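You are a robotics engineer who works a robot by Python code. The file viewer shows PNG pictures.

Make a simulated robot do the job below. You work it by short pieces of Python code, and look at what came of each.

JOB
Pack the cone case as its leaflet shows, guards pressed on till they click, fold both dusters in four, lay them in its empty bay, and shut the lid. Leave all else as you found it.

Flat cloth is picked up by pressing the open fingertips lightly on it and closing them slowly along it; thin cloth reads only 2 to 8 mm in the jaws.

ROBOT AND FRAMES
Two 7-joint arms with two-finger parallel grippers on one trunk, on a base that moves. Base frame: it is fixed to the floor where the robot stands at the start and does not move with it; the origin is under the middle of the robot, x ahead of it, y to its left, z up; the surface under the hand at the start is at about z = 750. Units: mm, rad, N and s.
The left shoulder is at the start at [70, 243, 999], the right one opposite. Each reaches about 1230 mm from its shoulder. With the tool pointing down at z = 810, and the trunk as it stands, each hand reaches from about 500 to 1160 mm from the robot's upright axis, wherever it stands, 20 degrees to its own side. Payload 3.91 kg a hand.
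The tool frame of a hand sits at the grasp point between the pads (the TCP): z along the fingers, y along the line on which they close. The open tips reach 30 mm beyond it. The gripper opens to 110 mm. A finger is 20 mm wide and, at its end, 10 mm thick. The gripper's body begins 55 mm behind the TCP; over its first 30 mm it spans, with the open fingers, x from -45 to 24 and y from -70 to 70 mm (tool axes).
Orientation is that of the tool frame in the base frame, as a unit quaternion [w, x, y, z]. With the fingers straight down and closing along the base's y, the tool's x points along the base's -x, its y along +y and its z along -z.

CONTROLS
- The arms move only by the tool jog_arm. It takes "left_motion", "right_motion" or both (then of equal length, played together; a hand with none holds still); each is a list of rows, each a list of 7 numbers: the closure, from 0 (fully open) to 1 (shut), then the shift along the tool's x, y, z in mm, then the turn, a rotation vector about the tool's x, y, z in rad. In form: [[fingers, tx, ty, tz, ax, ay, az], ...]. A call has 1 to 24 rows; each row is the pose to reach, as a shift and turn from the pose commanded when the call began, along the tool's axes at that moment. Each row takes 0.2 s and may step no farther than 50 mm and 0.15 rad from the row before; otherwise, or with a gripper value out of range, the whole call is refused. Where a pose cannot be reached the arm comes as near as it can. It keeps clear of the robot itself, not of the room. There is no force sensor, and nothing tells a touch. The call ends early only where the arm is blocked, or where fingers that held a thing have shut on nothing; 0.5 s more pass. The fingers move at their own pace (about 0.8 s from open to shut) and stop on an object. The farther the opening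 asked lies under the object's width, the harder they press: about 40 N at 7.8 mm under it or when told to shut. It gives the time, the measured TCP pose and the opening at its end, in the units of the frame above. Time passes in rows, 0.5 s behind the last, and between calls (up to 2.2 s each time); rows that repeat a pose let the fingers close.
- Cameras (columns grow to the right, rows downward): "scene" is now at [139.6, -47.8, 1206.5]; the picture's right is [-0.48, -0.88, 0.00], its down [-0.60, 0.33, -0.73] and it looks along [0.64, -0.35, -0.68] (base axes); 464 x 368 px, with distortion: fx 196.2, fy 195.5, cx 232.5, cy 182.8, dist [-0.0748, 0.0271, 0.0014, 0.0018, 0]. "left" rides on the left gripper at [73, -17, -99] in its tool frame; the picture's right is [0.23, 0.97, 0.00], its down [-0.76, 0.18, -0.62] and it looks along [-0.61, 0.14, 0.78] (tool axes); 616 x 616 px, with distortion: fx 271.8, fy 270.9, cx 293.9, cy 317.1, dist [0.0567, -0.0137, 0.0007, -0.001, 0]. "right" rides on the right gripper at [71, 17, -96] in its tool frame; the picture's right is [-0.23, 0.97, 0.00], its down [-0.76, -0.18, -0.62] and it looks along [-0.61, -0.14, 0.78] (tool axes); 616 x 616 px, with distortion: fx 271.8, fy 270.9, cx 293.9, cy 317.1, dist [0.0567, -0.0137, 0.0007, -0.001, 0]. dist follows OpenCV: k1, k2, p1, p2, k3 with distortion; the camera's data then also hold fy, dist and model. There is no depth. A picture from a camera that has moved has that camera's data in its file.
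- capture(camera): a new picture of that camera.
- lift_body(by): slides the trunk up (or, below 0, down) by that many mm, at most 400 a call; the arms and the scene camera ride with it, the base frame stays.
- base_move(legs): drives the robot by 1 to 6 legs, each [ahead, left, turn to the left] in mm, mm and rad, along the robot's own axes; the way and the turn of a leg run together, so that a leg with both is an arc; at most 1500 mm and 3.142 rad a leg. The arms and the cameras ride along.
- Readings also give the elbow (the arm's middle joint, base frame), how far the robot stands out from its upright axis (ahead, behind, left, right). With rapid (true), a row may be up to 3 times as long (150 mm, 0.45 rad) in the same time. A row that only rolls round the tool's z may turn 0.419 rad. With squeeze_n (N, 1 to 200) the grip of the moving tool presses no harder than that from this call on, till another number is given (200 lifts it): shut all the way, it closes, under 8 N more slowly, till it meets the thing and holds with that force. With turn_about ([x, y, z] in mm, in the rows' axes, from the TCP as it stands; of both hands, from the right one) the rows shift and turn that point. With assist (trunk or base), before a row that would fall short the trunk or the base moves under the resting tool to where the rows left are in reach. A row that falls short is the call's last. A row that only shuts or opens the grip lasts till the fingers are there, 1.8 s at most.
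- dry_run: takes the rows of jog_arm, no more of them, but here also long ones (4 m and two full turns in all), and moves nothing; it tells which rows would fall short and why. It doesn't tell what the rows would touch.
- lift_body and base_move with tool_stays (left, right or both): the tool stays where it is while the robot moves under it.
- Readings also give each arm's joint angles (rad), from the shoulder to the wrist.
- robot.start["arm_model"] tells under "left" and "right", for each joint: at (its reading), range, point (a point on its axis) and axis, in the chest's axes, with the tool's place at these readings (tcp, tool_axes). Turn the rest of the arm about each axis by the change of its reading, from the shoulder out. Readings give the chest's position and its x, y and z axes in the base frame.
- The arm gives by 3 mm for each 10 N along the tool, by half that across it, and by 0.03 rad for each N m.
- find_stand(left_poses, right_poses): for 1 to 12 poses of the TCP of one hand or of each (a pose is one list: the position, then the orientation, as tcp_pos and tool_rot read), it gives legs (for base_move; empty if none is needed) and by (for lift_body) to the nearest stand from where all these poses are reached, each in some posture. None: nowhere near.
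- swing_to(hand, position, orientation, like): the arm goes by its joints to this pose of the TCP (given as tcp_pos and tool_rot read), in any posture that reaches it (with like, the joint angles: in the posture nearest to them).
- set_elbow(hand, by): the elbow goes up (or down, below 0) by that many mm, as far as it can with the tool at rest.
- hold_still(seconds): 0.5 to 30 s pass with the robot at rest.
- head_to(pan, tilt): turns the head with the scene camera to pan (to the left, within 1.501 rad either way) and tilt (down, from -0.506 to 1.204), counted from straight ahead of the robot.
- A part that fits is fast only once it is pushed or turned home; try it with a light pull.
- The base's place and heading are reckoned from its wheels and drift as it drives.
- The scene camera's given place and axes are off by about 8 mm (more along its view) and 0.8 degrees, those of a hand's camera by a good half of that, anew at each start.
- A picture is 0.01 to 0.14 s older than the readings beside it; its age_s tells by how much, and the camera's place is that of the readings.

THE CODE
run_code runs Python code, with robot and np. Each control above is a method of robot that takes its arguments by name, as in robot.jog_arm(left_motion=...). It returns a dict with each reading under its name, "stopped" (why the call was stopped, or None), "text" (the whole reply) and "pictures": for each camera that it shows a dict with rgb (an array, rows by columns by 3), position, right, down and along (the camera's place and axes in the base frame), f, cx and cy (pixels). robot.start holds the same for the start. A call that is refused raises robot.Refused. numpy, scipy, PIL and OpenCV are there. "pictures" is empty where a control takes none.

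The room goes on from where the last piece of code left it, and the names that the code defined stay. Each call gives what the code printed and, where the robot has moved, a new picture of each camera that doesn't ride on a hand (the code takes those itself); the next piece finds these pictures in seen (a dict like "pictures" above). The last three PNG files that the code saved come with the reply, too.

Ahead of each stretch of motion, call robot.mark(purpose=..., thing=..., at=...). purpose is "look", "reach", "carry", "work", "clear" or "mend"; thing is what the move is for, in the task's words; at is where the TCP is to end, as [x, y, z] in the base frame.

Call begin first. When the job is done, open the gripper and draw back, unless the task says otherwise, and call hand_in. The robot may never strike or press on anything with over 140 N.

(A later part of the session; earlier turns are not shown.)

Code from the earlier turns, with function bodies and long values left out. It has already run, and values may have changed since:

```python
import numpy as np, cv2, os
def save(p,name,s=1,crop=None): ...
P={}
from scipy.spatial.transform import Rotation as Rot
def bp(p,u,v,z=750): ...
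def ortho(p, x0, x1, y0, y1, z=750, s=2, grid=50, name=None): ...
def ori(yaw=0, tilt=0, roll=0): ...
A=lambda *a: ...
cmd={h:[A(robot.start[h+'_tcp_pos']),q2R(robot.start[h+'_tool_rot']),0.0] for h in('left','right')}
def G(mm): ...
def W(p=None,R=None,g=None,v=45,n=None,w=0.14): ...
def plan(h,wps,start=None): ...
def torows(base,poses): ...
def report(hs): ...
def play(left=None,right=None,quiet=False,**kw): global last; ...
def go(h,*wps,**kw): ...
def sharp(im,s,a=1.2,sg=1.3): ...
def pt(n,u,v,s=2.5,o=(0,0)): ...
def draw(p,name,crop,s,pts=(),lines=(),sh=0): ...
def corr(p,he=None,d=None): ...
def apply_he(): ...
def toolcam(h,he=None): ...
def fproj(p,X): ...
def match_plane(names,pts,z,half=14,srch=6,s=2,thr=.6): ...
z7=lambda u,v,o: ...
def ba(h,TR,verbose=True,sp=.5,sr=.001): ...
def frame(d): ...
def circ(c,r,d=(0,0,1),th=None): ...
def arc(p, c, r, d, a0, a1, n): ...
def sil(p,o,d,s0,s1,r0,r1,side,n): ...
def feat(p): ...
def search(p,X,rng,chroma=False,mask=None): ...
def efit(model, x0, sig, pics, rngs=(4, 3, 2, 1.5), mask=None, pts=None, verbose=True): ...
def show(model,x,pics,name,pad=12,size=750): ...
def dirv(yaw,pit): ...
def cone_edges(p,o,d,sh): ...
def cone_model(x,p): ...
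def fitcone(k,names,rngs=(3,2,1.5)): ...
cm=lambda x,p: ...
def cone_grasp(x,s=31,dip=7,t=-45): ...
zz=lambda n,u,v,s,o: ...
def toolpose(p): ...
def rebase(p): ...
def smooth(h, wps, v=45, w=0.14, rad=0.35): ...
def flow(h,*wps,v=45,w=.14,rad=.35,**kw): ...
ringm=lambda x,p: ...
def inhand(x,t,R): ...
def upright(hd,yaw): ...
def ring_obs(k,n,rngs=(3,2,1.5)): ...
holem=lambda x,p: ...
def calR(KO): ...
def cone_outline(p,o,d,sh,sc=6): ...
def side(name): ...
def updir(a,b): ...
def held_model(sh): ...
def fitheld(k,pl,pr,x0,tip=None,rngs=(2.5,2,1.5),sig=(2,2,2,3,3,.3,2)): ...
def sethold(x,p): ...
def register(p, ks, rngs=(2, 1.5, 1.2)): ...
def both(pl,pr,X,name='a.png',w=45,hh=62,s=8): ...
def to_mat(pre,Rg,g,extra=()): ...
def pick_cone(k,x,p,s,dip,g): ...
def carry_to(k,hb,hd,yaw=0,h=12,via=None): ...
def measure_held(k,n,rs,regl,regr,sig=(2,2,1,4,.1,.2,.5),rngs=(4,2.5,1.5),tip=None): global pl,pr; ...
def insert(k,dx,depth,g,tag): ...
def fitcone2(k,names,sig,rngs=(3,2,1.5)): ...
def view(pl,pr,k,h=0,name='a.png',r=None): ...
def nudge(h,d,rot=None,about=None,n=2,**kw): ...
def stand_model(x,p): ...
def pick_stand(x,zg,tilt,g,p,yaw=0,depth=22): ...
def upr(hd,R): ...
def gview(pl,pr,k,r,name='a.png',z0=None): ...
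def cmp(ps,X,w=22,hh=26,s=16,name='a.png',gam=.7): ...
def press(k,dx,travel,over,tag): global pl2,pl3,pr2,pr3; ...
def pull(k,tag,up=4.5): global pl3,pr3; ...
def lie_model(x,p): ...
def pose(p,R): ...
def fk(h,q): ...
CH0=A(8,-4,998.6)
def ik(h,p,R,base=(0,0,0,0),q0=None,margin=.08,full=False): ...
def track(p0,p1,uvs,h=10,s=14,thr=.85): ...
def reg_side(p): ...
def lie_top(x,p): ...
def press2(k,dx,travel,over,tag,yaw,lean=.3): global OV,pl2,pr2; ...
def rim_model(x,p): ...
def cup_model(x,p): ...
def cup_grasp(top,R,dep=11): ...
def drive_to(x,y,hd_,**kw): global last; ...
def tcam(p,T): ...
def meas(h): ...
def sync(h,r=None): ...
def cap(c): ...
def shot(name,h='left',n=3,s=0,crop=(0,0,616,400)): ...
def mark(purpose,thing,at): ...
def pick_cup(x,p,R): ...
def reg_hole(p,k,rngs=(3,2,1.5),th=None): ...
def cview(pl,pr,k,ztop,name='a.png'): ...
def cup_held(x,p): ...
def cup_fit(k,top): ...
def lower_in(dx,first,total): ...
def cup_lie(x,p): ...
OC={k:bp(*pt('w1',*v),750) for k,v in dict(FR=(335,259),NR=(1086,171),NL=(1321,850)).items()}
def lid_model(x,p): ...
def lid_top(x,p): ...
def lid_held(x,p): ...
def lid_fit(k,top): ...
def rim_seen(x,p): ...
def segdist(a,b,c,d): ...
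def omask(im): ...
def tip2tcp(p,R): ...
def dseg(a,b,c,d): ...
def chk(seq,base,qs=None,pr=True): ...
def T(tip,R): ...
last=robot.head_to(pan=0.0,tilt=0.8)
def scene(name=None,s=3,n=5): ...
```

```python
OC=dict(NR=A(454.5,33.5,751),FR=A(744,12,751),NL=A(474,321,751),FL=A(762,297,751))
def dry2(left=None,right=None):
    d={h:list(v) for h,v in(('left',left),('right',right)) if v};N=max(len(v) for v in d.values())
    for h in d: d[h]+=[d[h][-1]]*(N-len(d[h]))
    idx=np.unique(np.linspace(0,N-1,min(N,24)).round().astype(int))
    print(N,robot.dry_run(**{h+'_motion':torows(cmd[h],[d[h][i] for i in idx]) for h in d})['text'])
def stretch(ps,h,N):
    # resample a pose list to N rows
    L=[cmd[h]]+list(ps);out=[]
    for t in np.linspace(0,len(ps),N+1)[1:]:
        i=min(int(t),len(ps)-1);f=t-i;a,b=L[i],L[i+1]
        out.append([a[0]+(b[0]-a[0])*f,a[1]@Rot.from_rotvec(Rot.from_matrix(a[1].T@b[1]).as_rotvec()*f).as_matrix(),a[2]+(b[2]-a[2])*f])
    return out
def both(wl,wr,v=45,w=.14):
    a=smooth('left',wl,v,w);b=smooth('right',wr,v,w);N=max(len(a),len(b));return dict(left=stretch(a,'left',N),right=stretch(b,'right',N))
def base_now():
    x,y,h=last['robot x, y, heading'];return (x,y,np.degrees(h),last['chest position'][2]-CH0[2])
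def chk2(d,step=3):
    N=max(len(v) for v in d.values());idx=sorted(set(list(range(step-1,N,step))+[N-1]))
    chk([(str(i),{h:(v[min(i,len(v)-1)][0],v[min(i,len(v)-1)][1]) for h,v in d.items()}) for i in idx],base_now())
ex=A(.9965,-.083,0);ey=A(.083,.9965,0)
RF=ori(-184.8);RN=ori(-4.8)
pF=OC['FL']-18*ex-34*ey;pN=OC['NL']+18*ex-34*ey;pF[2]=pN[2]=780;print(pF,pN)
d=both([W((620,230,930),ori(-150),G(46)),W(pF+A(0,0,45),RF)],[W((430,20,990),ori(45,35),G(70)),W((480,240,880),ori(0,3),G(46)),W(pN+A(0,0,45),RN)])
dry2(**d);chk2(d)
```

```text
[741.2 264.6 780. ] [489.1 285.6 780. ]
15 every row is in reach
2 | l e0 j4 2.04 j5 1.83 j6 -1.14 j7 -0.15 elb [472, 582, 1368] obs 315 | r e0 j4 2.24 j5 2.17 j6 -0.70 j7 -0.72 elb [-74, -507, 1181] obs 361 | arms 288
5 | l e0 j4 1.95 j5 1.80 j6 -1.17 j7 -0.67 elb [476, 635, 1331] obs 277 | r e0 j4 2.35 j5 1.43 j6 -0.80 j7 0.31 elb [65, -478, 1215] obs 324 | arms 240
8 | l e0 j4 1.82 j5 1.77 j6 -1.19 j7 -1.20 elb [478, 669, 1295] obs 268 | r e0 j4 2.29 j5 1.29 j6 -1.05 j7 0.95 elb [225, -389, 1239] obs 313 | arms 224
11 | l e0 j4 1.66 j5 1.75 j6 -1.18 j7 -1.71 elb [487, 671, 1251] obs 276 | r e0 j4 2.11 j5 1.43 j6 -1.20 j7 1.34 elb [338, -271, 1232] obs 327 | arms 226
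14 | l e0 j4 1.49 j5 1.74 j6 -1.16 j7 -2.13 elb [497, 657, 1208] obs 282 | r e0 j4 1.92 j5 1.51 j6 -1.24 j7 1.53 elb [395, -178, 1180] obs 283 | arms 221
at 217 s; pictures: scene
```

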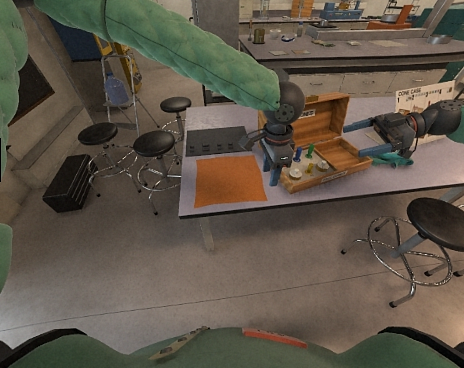

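```python
mark('reach','orange duster',pF)
play(**d)
pl=shot('o1l',s=2.5);pr=shot('o1r','right',s=2.5);print(last['left_elbow'],last['right_elbow'],last['left_joint angles'],last['right_joint angles'])
```

```text
left tcp [742.2 264.4 824.2] err [ 0.9 -0.2 -0.8] rot err(deg) [-0.2 -0.2 -0.2] gap 46.6 t 221.5
right tcp [490.  284.7 824.7] err [ 0.9 -0.9 -0.3] rot err(deg) [-0.1  0.2 -0.2] gap 46.9 t 221.5
[491.0, 674.0, 1212.0] [399.0, -162.0, 1217.0] [1.714, 0.527, -2.047, 1.536, 1.709, -1.164, -2.1] [1.707, 0.271, -1.988, 1.941, 1.552, -1.171, 1.559]
at 222 s; pictures: scene, o1l.png, o1r.png
```

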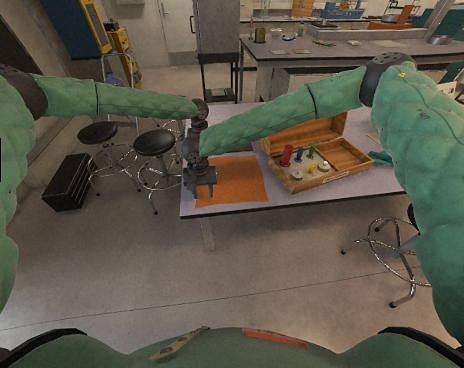

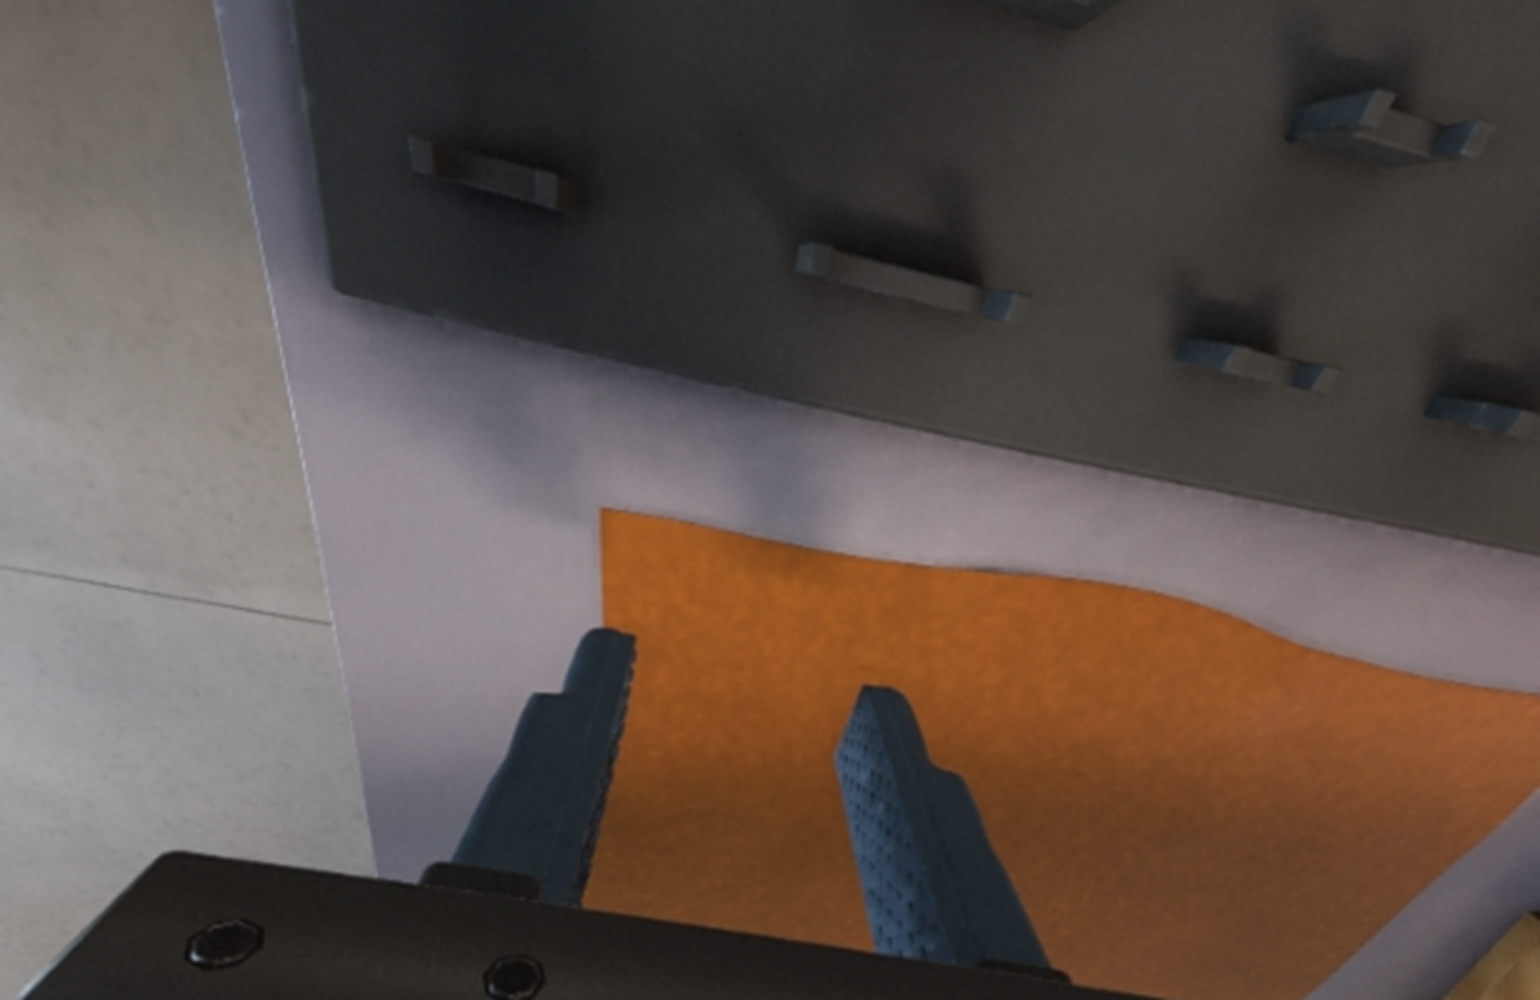

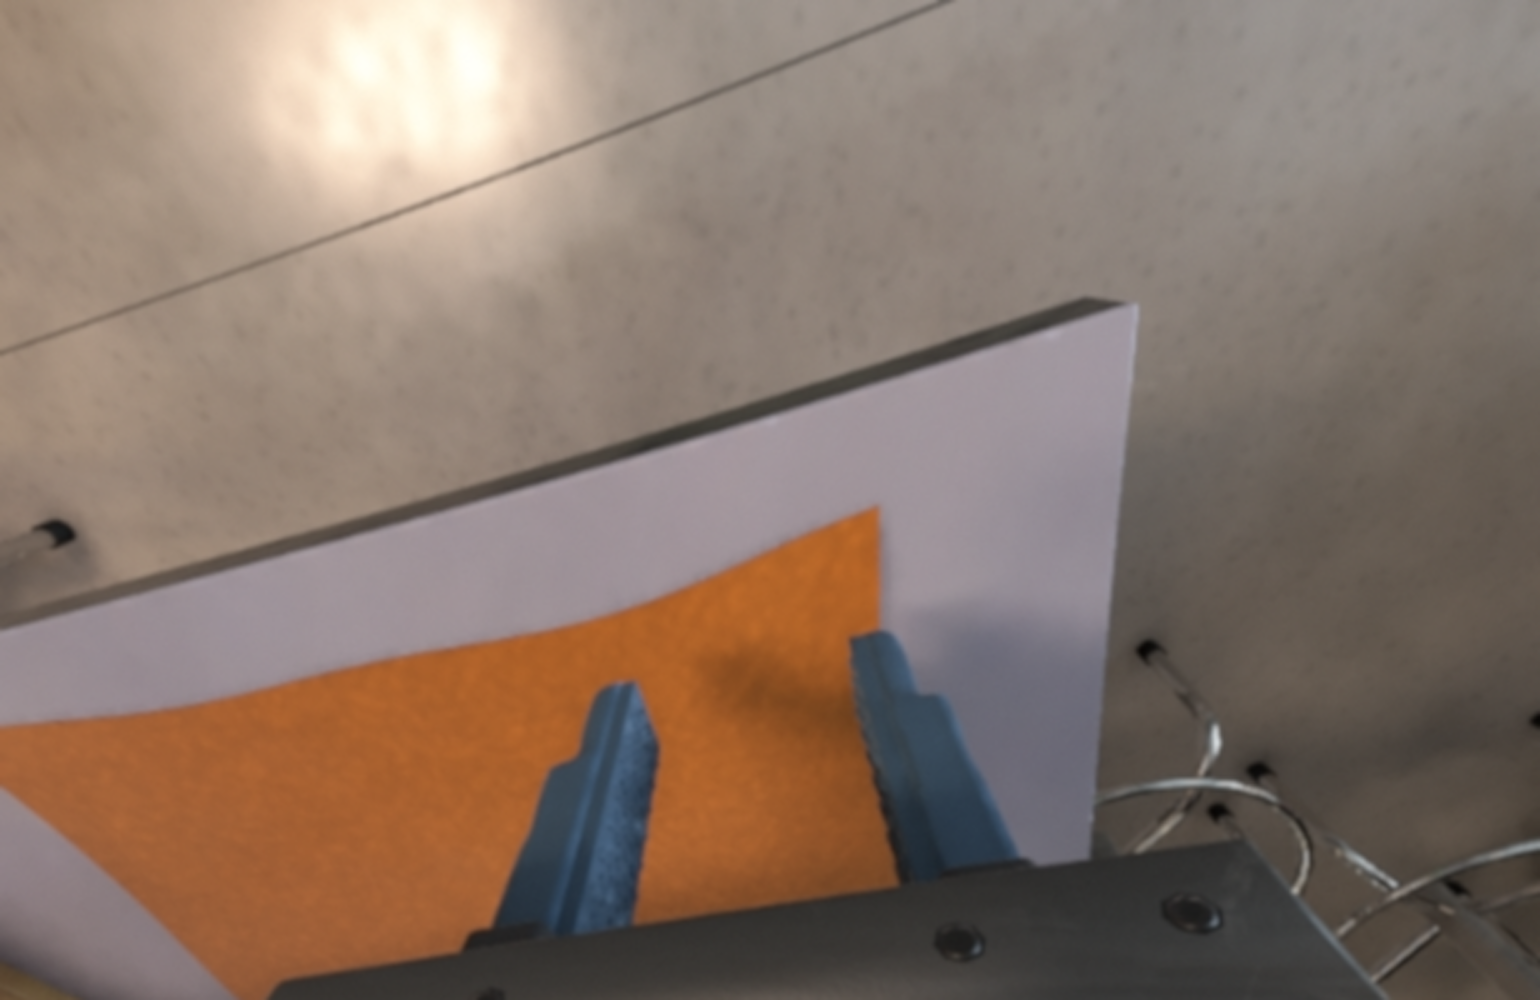

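```python
OC['FL']=bp(*pt('o1l',601,507),751);OC['NL']=bp(*pt('o1r',879,505),751)
eF=bp(*pt('o1l',602,590),751);eN=bp(*pt('o1r',881,600),751);print(OC,eF,eN)
off={h:meas(h)[0]-cmd[h][0] for h in('left','right')};print(off)
pF=OC['FL']-19*ex;pF[1]=eF[1]-34;pN=OC['NL']+20*ex;pN[1]=eN[1]-34;pF[2]=pN[2]=777;print(pF,pN)
play(left=plan('left',[W(pF-off['left']+A(0,0,8),n=2),W(pF-off['left'],n=2)]),right=plan('right',[W(pN-off['right']+A(0,0,8),n=2),W(pN-off['right'],n=2)]))
def duo(n,crop=(170,130,430,350),s=3):
    a=shot(n+'l');b=shot(n+'r','right')
    save(np.hstack([draw(a,None,crop,s),draw(b,None,crop,s)]),n+'.png');return a,b
pl,pr=duo('o2')
```

```text
{'NR': array([454.5,  33.5, 751. ]), 'FR': array([744.,  12., 751.]), 'NL': array([472.3, 324.9, 751. ]), 'FL': array([765.4, 302. , 751. ])} [745.2 301.5 751. ] [497.1 321.1 751. ]
{'left': array([ 0.9, -0.2, -0.8]), 'right': array([ 0.9, -0.9, -0.3])}
[746.4 267.5 777. ] [492.2 287.1 777. ]
left tcp [747.  266.8 781.4] err [ 1.5 -0.9  3.6] rot err(deg) [-0.1 -0.1 -0.2] gap 45.6 t 223.1
right tcp [492.  287.1 781.3] err [ 0.6 -0.9  4. ] rot err(deg) [ 0.   0.  -0.2] gap 45.8 t 223.1
at 223 s; pictures: scene, o2.png
```

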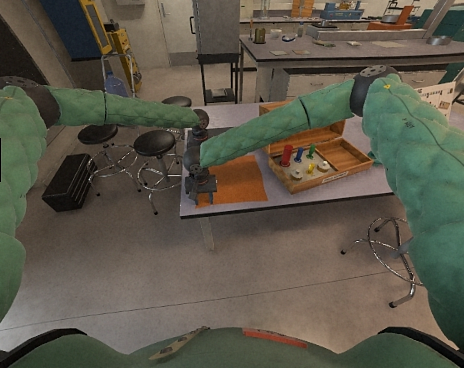

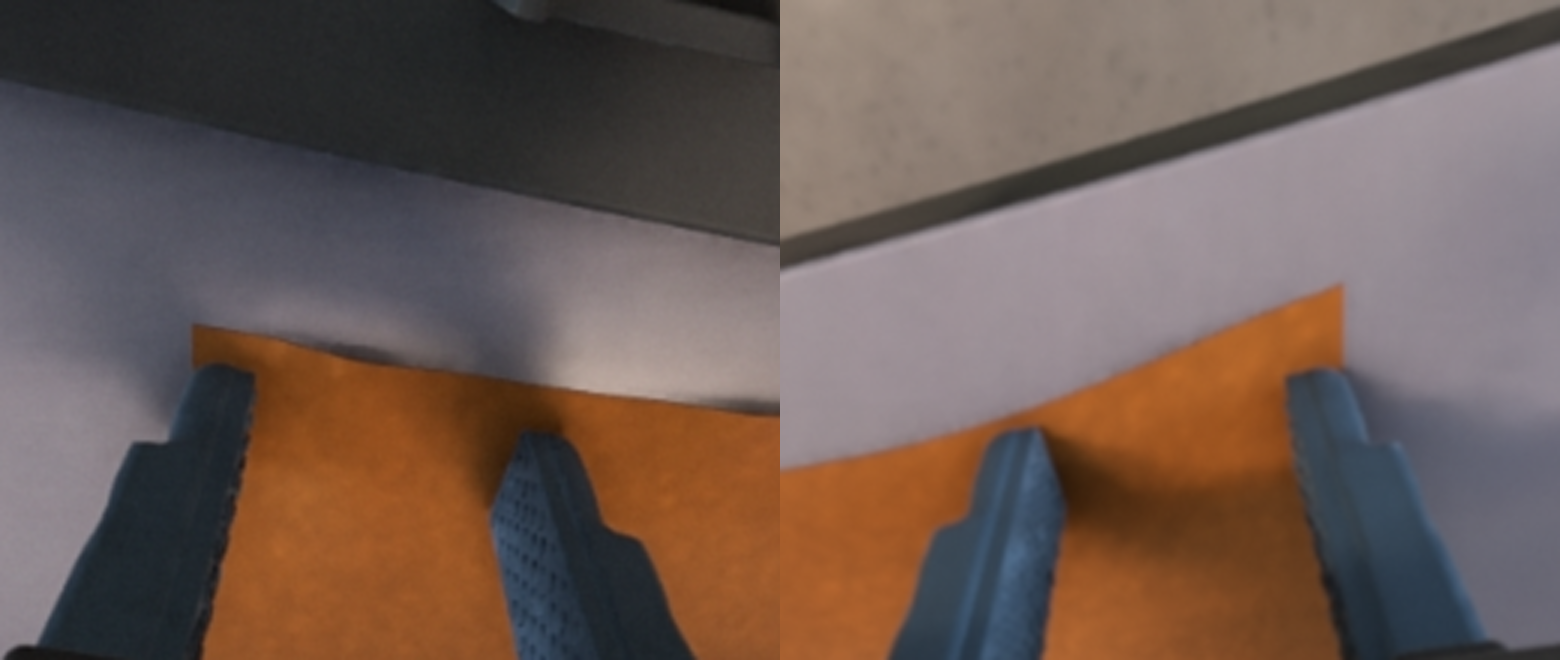

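```python
mark('work','orange duster',pF)
play(left=plan('left',[W(g=G(0),n=9)]),right=plan('right',[W(g=G(0),n=9)]))
pl,pr=duo('o3')
```

```text
left tcp [746.9 267.5 781.4] err [ 1.4 -0.2  3.6] rot err(deg) [-0.2 -0.2  0.1] gap 5.7 t 231.5
right tcp [492.4 287.7 781.3] err [ 1.  -0.3  4. ] rot err(deg) [ 0.   0.  -0.2] gap 5.1 t 231.5
at 232 s; pictures: scene, o3.png
```

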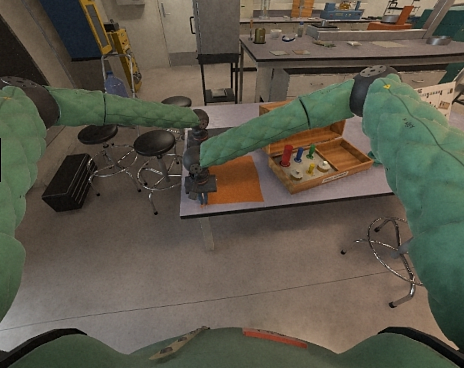

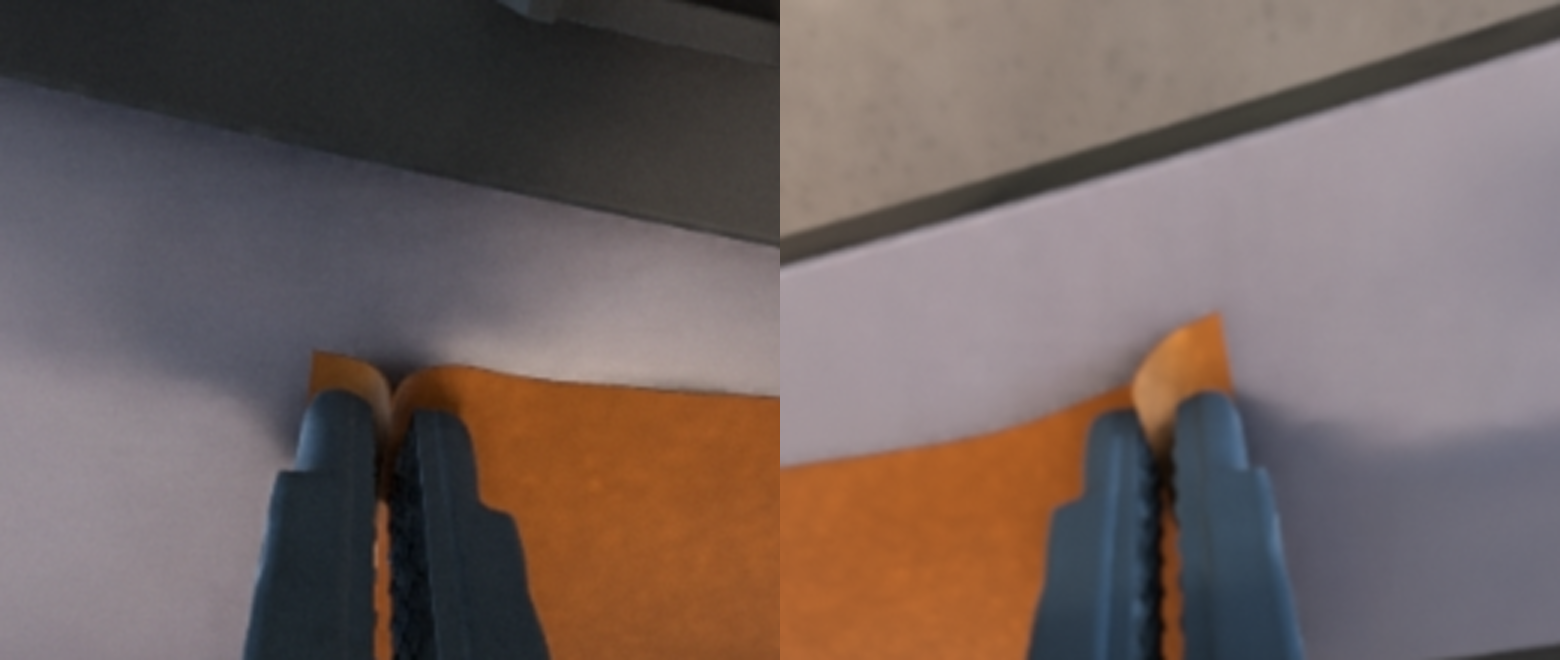

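```python
def rotax(ax,deg): return Rot.from_rotvec(A(ax)*np.radians(deg)).as_matrix()
def foldW(h,tip0,R0,dirv,steps,g=None):
    # steps: (travel along dirv, tip height z, wrist lean toward dirv in degrees)
    ax=np.cross([0,0,1.],dirv);out=[]
    for s,z,l in steps:
        R=rotax(ax,l)@R0;t=A(tip0)+s*A(dirv);t[2]=z;out.append(W(tip2tcp(t,R)-off[h],R,g))
    return out
tipF=A(746.6,267.5,751);tipN=A(492.3,287.5,751);dv=-A(0.02,1,0)/np.hypot(.02,1)
st=[(-8,770,-3),(-60,800,-12),(-100,812,-14),(-70,830,-4),(-25,836,8)]
d=both(foldW('left',tipF,RF,dv,st),foldW('right',tipN,RN,dv,st),v=24,w=.09)
dry2(**d)
mark('work','orange duster',d['left'][-1][0])
play(**d)
pl=shot('o4l',s=2);pr=shot('o4r','right',s=2);sc=scene();save(sc,'s.png',6,(150,110,310,230))
```

```text
11 every row is in reach
left tcp [746.8 288.4 865.9] err [ 0.7 -0.1 -0.6] rot err(deg) [ 0.1 -0.2  0.1] gap 1.9 t 234.2
right tcp [492.3 308.2 865.2] err [ 0.5 -1.  -0.8] rot err(deg) [ 0.1 -0.2  0.1] gap 1.9 t 234.2
at 234 s; pictures: scene, o4l.png, o4r.png, s.png
```

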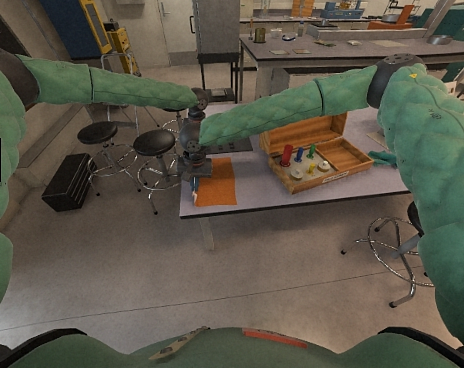

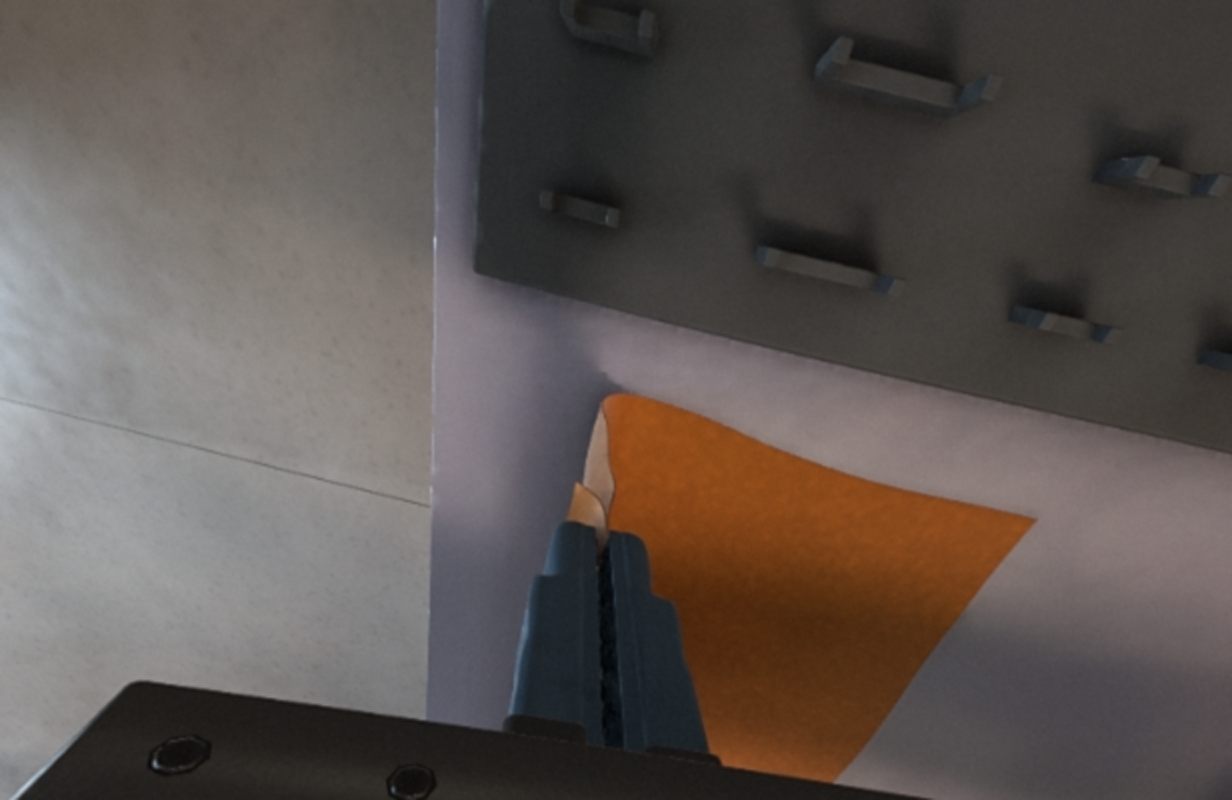

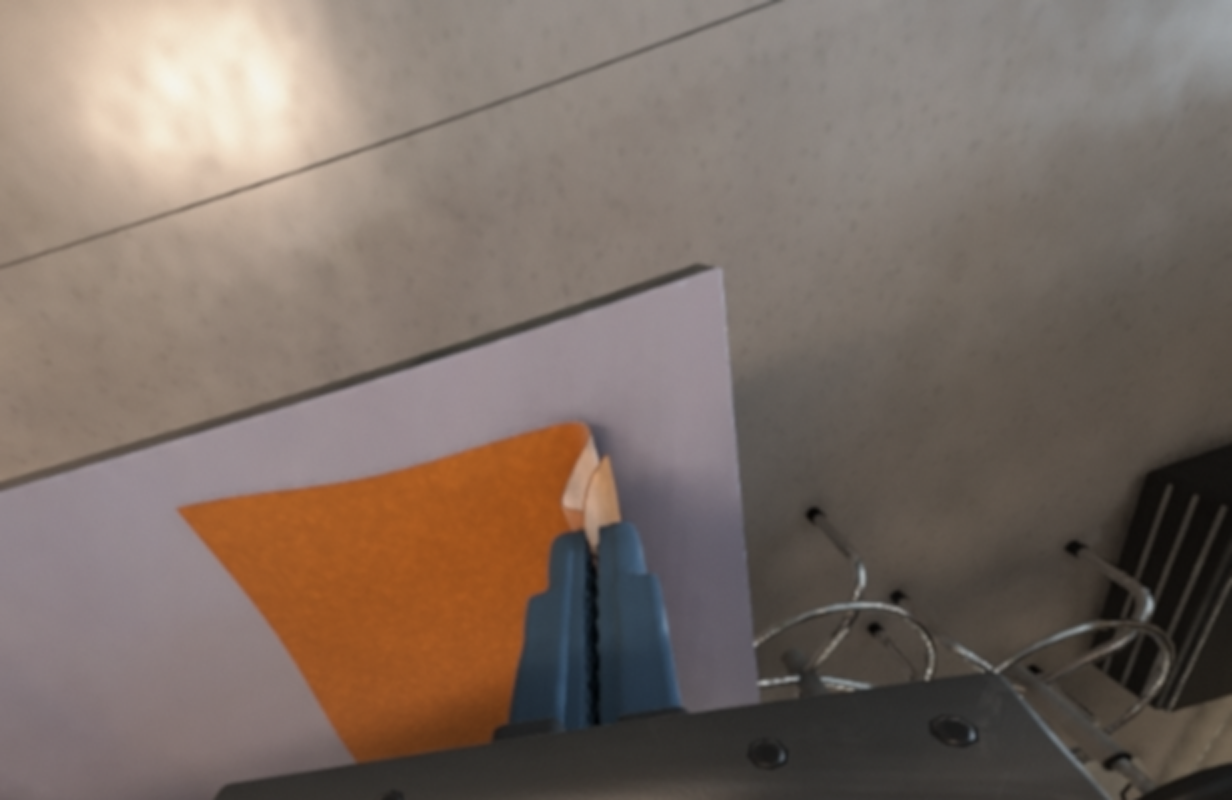

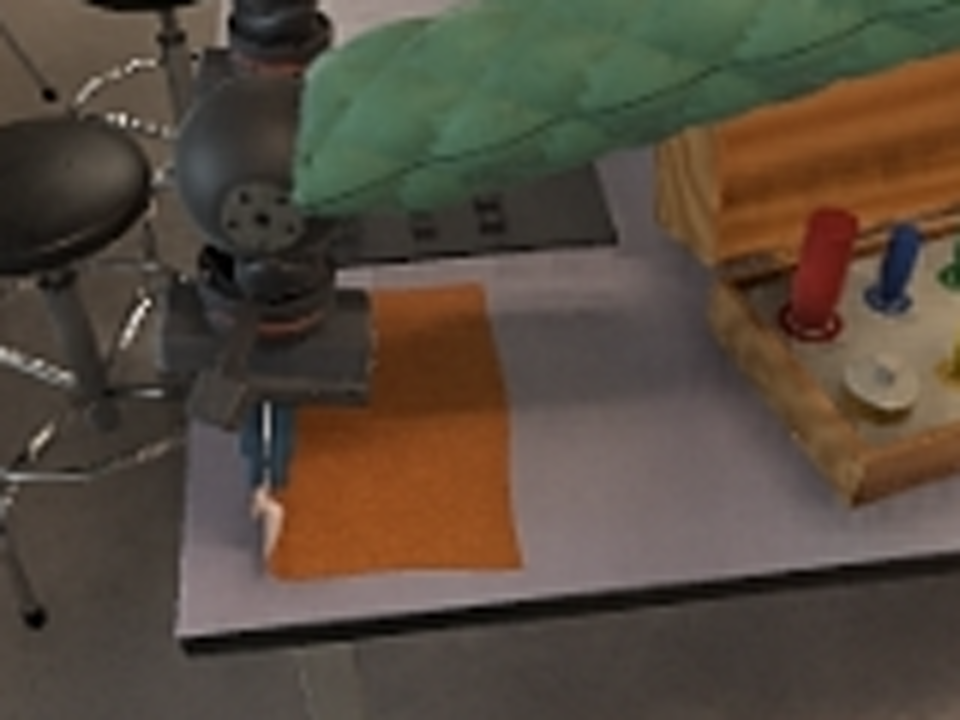

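```python
FR=bp(*pt('o4l',1036,519,2),751);NR=bp(*pt('o4r',178,508,2),751);print(FR,NR)
a=ortho(P['o4l'],440,800,100,380,751,2.6,50);b=ortho(P['o4r'],440,800,100,380,751,2.6,50);save(np.hstack([a,b]),'a.png')
save(np.hstack([draw(P['o4l'],None,(265,180,345,300),8,sh=.7),draw(P['o4r'],None,(260,195,340,315),8,sh=.7)]),'b.png')
```

```text
[752.5 139.1 751. ] [460.3 162.9 751. ]
at 234 s; pictures: a.png, b.png
```

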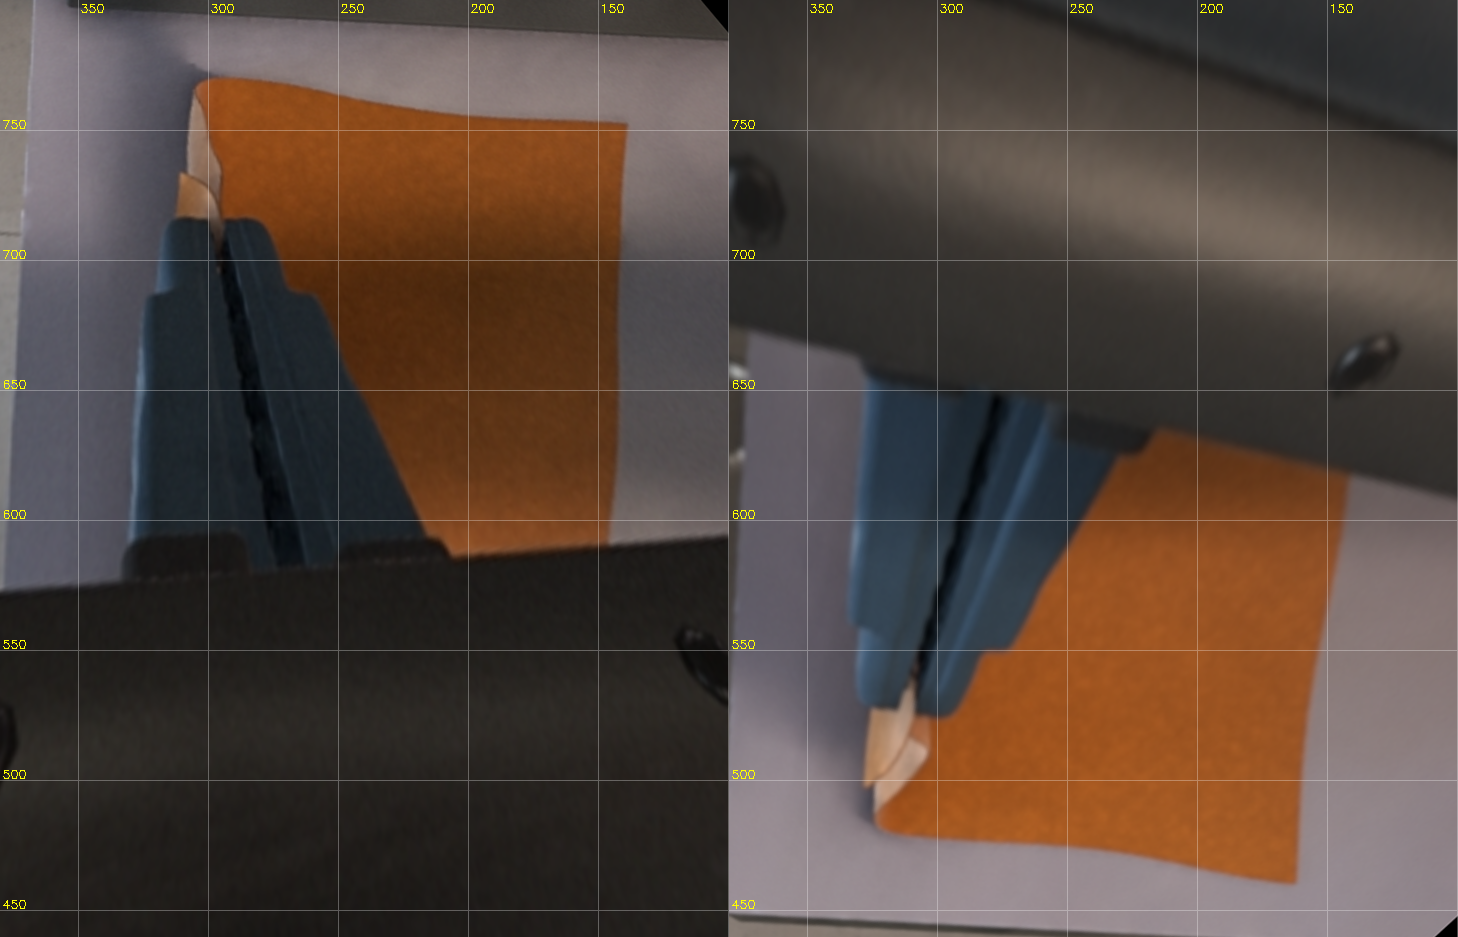

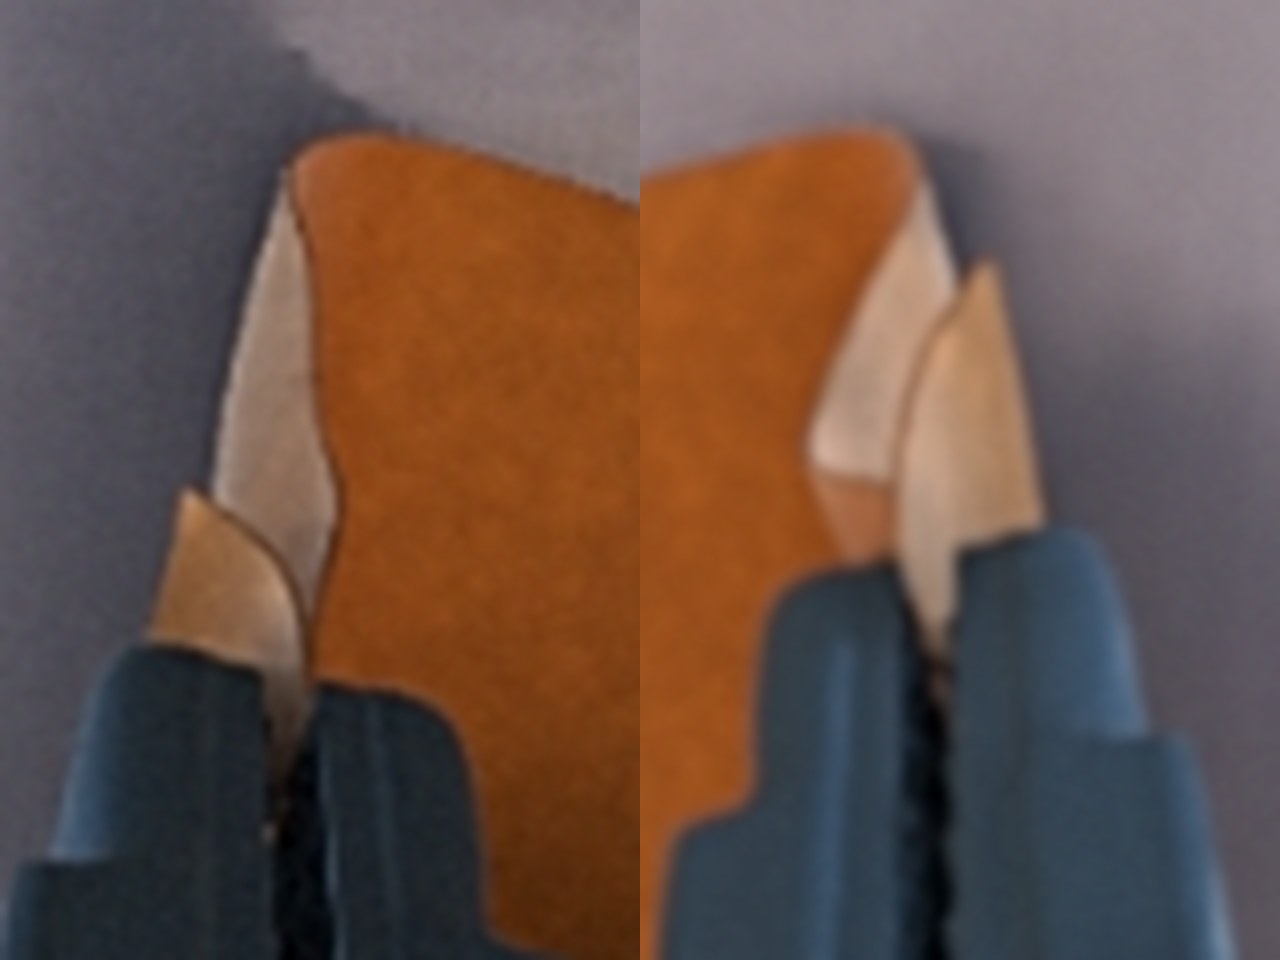

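```python
def tipW(h,tip,R,g=None,**k): return W(tip2tcp(tip,R)-off[h],R,g,**k)
def lean(R0,dirv,deg): return rotax(np.cross([0,0,1.],dirv),deg)@R0
dv=-ey
wl=[tipW('left',(743,258,838),lean(RF,dv,17)),tipW('left',(739,215,812),lean(RF,dv,27)),tipW('left',(735,176,766),lean(RF,dv,34))]
wr=[tipW('right',(489,279,838),lean(RN,dv,21)),tipW('right',(485,237,813),lean(RN,dv,36)),tipW('right',(481,198,768),lean(RN,dv,48))]
d=both(wl,wr,v=24,w=.1);dry2(**d);chk2(d,20)
mark('work','orange duster',d['left'][-1][0])
play(**d)
pl=shot('o5l',s=2);pr=shot('o5r','right',s=2);sc=scene();save(sc,'s.png',6,(150,110,310,230))
```

```text
9 every row is in reach
8 | l e0 j4 1.20 j5 1.64 j6 -1.58 j7 -2.00 elb [513, 441, 1186] obs 85 | r e0 j4 2.01 j5 1.74 j6 -0.59 j7 0.89 elb [224, -382, 1045] obs 237 | arms 252
left tcp [733.3 158.5 790.7] err [ 0.6 -1.  -1. ] rot err(deg) [-0.2  0.   0.1] gap 1.9 t 237.3
right tcp [478.4 175.1 787.9] err [ 0.1 -1.6 -0.5] rot err(deg) [0.1 0.1 0.1] gap 1.9 t 237.3
at 237 s; pictures: scene, o5l.png, o5r.png, s.png
```

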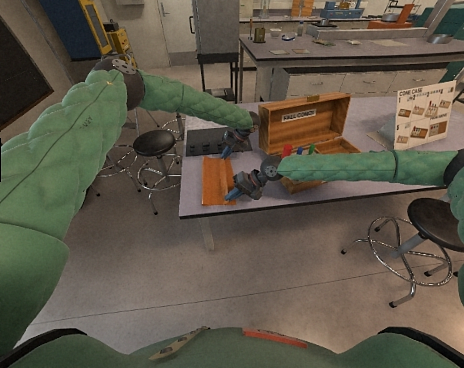

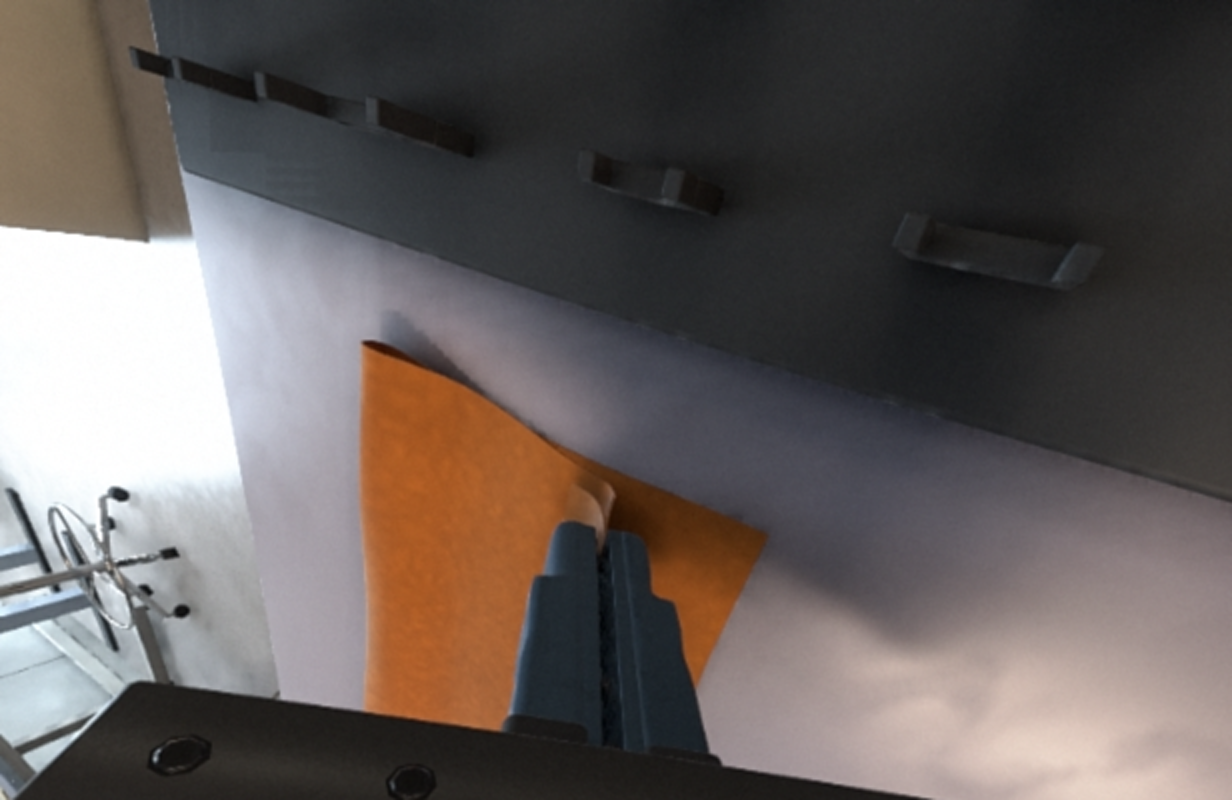

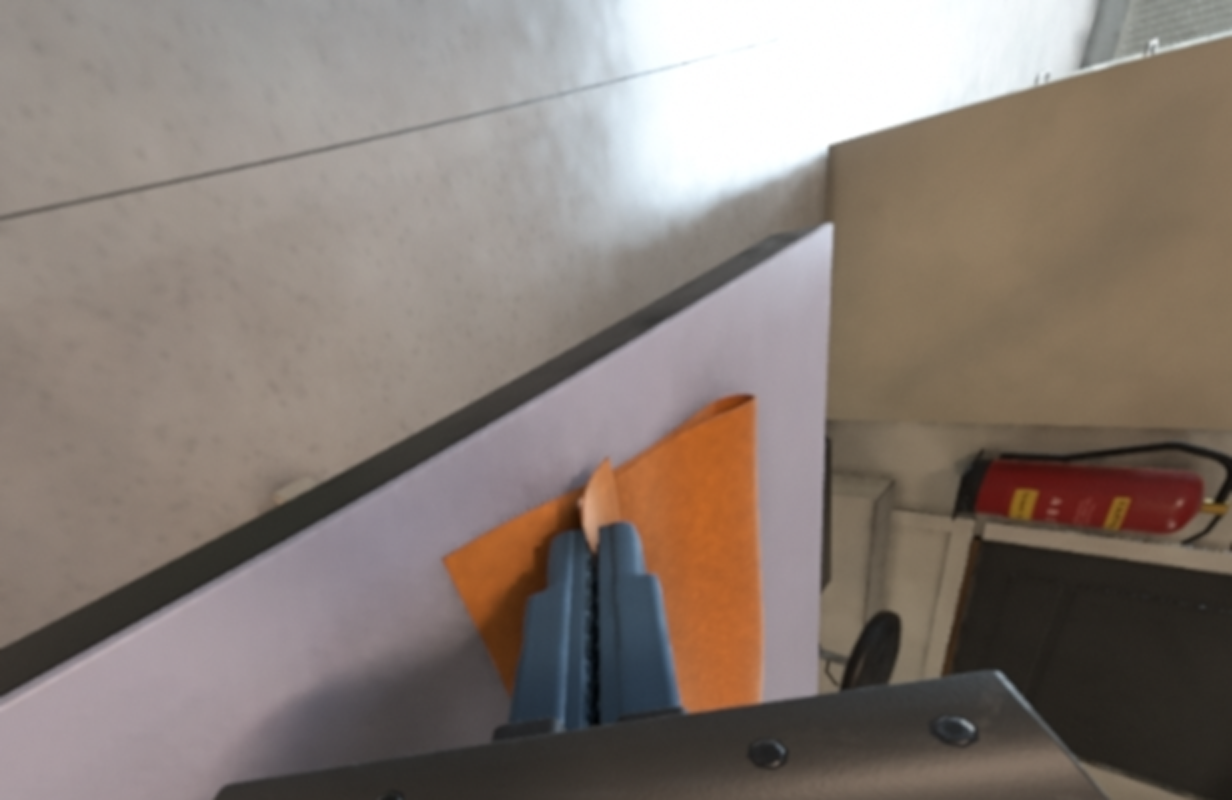

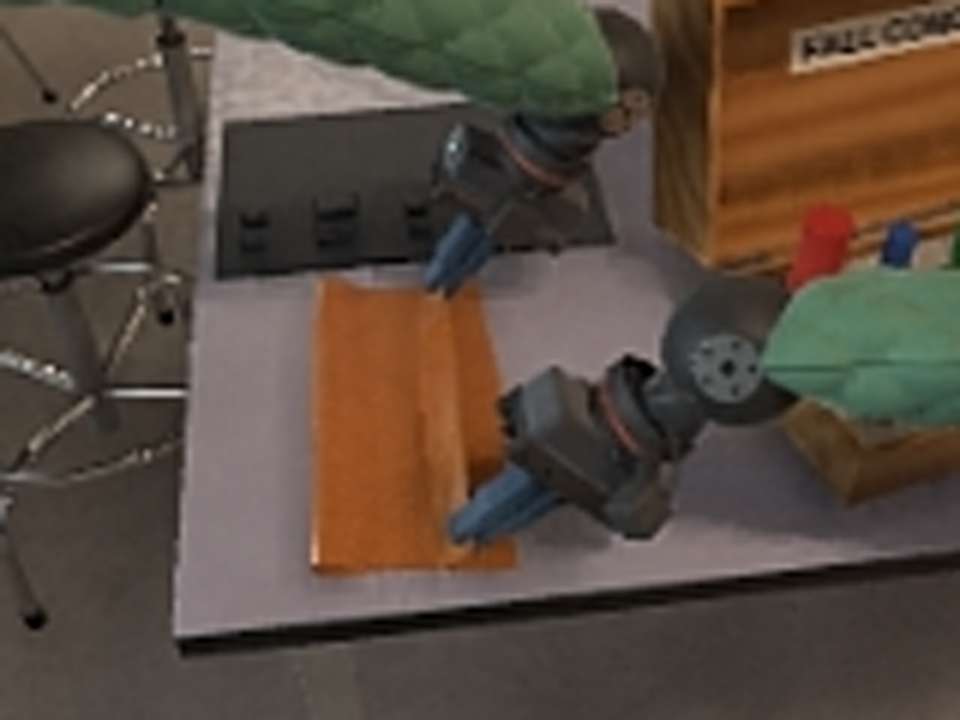

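```python
def trail(h,dirv):
    y=cmd[h][1][:,1];return y if y@dirv<0 else -y
mark('clear','orange duster',cmd['left'][0]+A(0,0,60))
play(**{h:plan(h,[W(cmd[h][0]+19*trail(h,dv),g=G(40),n=2)]) for h in('left','right')})
pl=shot('o6l');pr=shot('o6r','right');sc=scene();save(sc,'s.png',6,(150,110,310,230))
save(np.hstack([draw(pl,None,(160,150,420,370),3),draw(pr,None,(160,150,420,370),3)]),'a.png')
```

```text
left tcp [734.  174.5 801.7] err [ 0.  -0.7 -0.6] rot err(deg) [-0.2  0.   0.1] gap 39.9 t 238.2
right tcp [479.5 187.7 801.6] err [ 0.1 -1.7 -0.9] rot err(deg) [0.1 0.3 0.1] gap 40.0 t 238.2
at 238 s; pictures: scene, s.png, a.png
```

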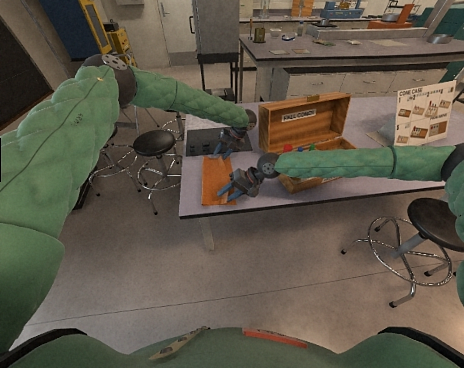

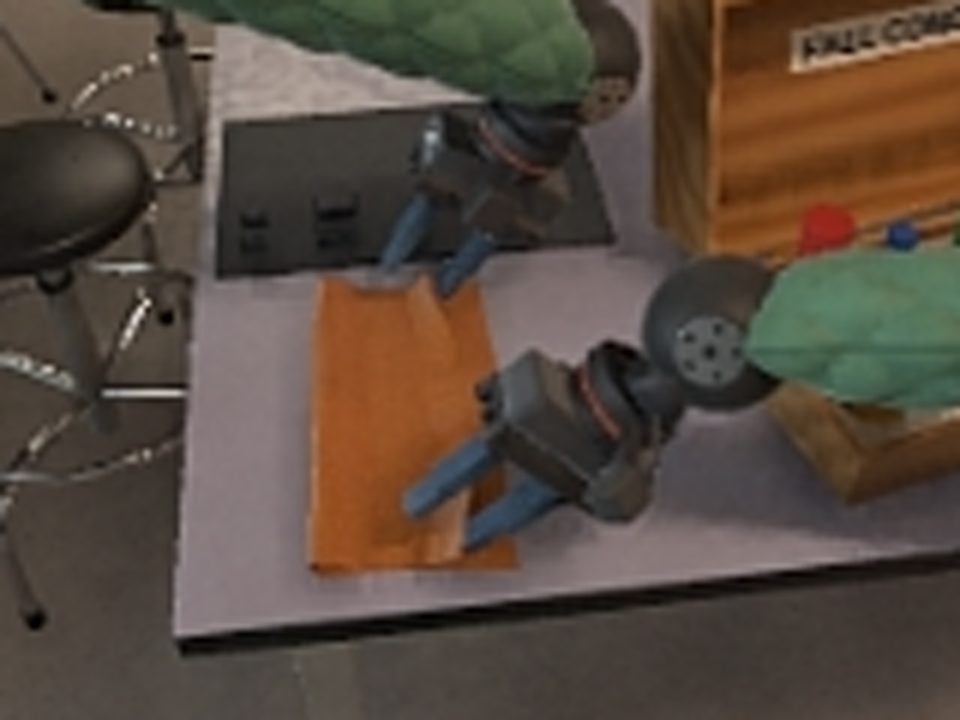

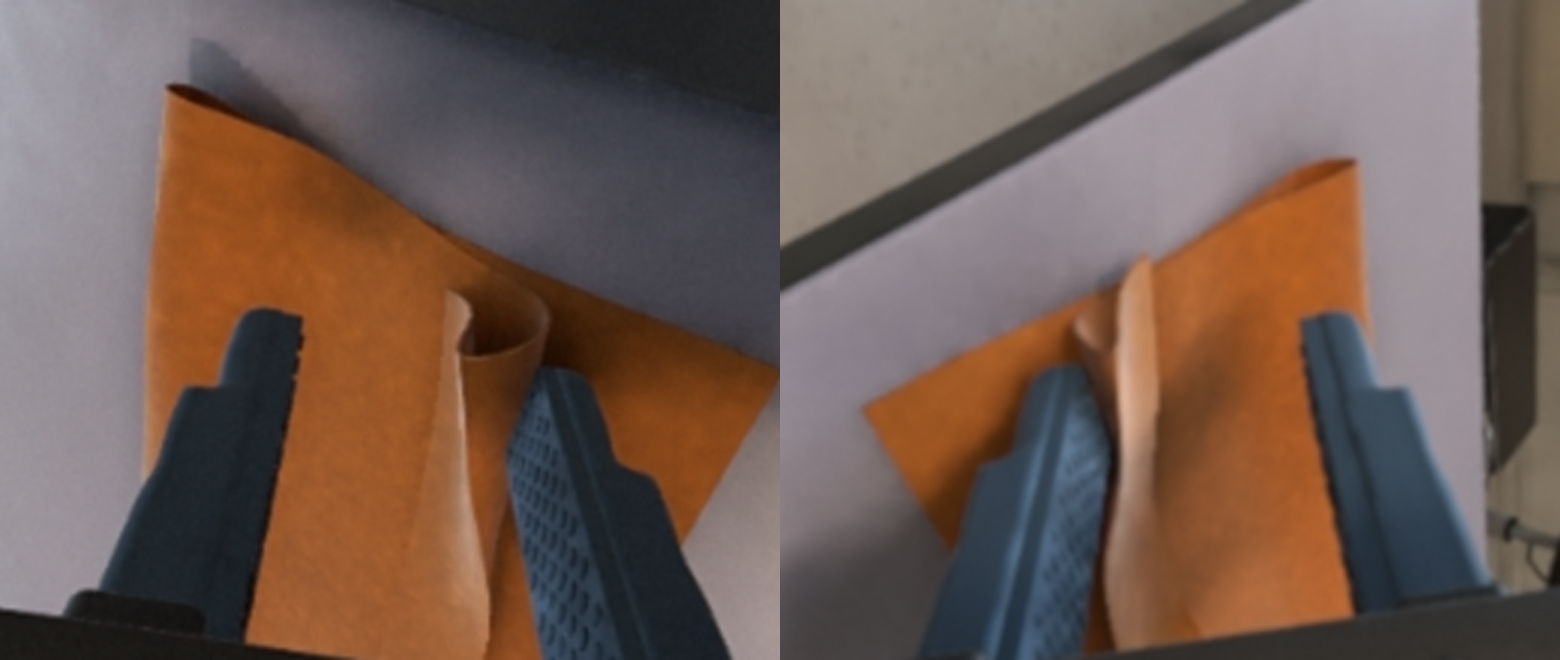

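```python
pl=shot('o7l');pr=shot('o7r','right');sc=scene(n=8)
save(np.hstack([draw(pl,None,(270,215,370,375),6,sh=.7),draw(pr,None,(240,205,340,365),6,sh=.7)]),'a.png')
save(sharp(sc['rgb'][145:215,195:250],12,.7),'b.png')
```

```text
at 238 s; pictures: a.png, b.png
```

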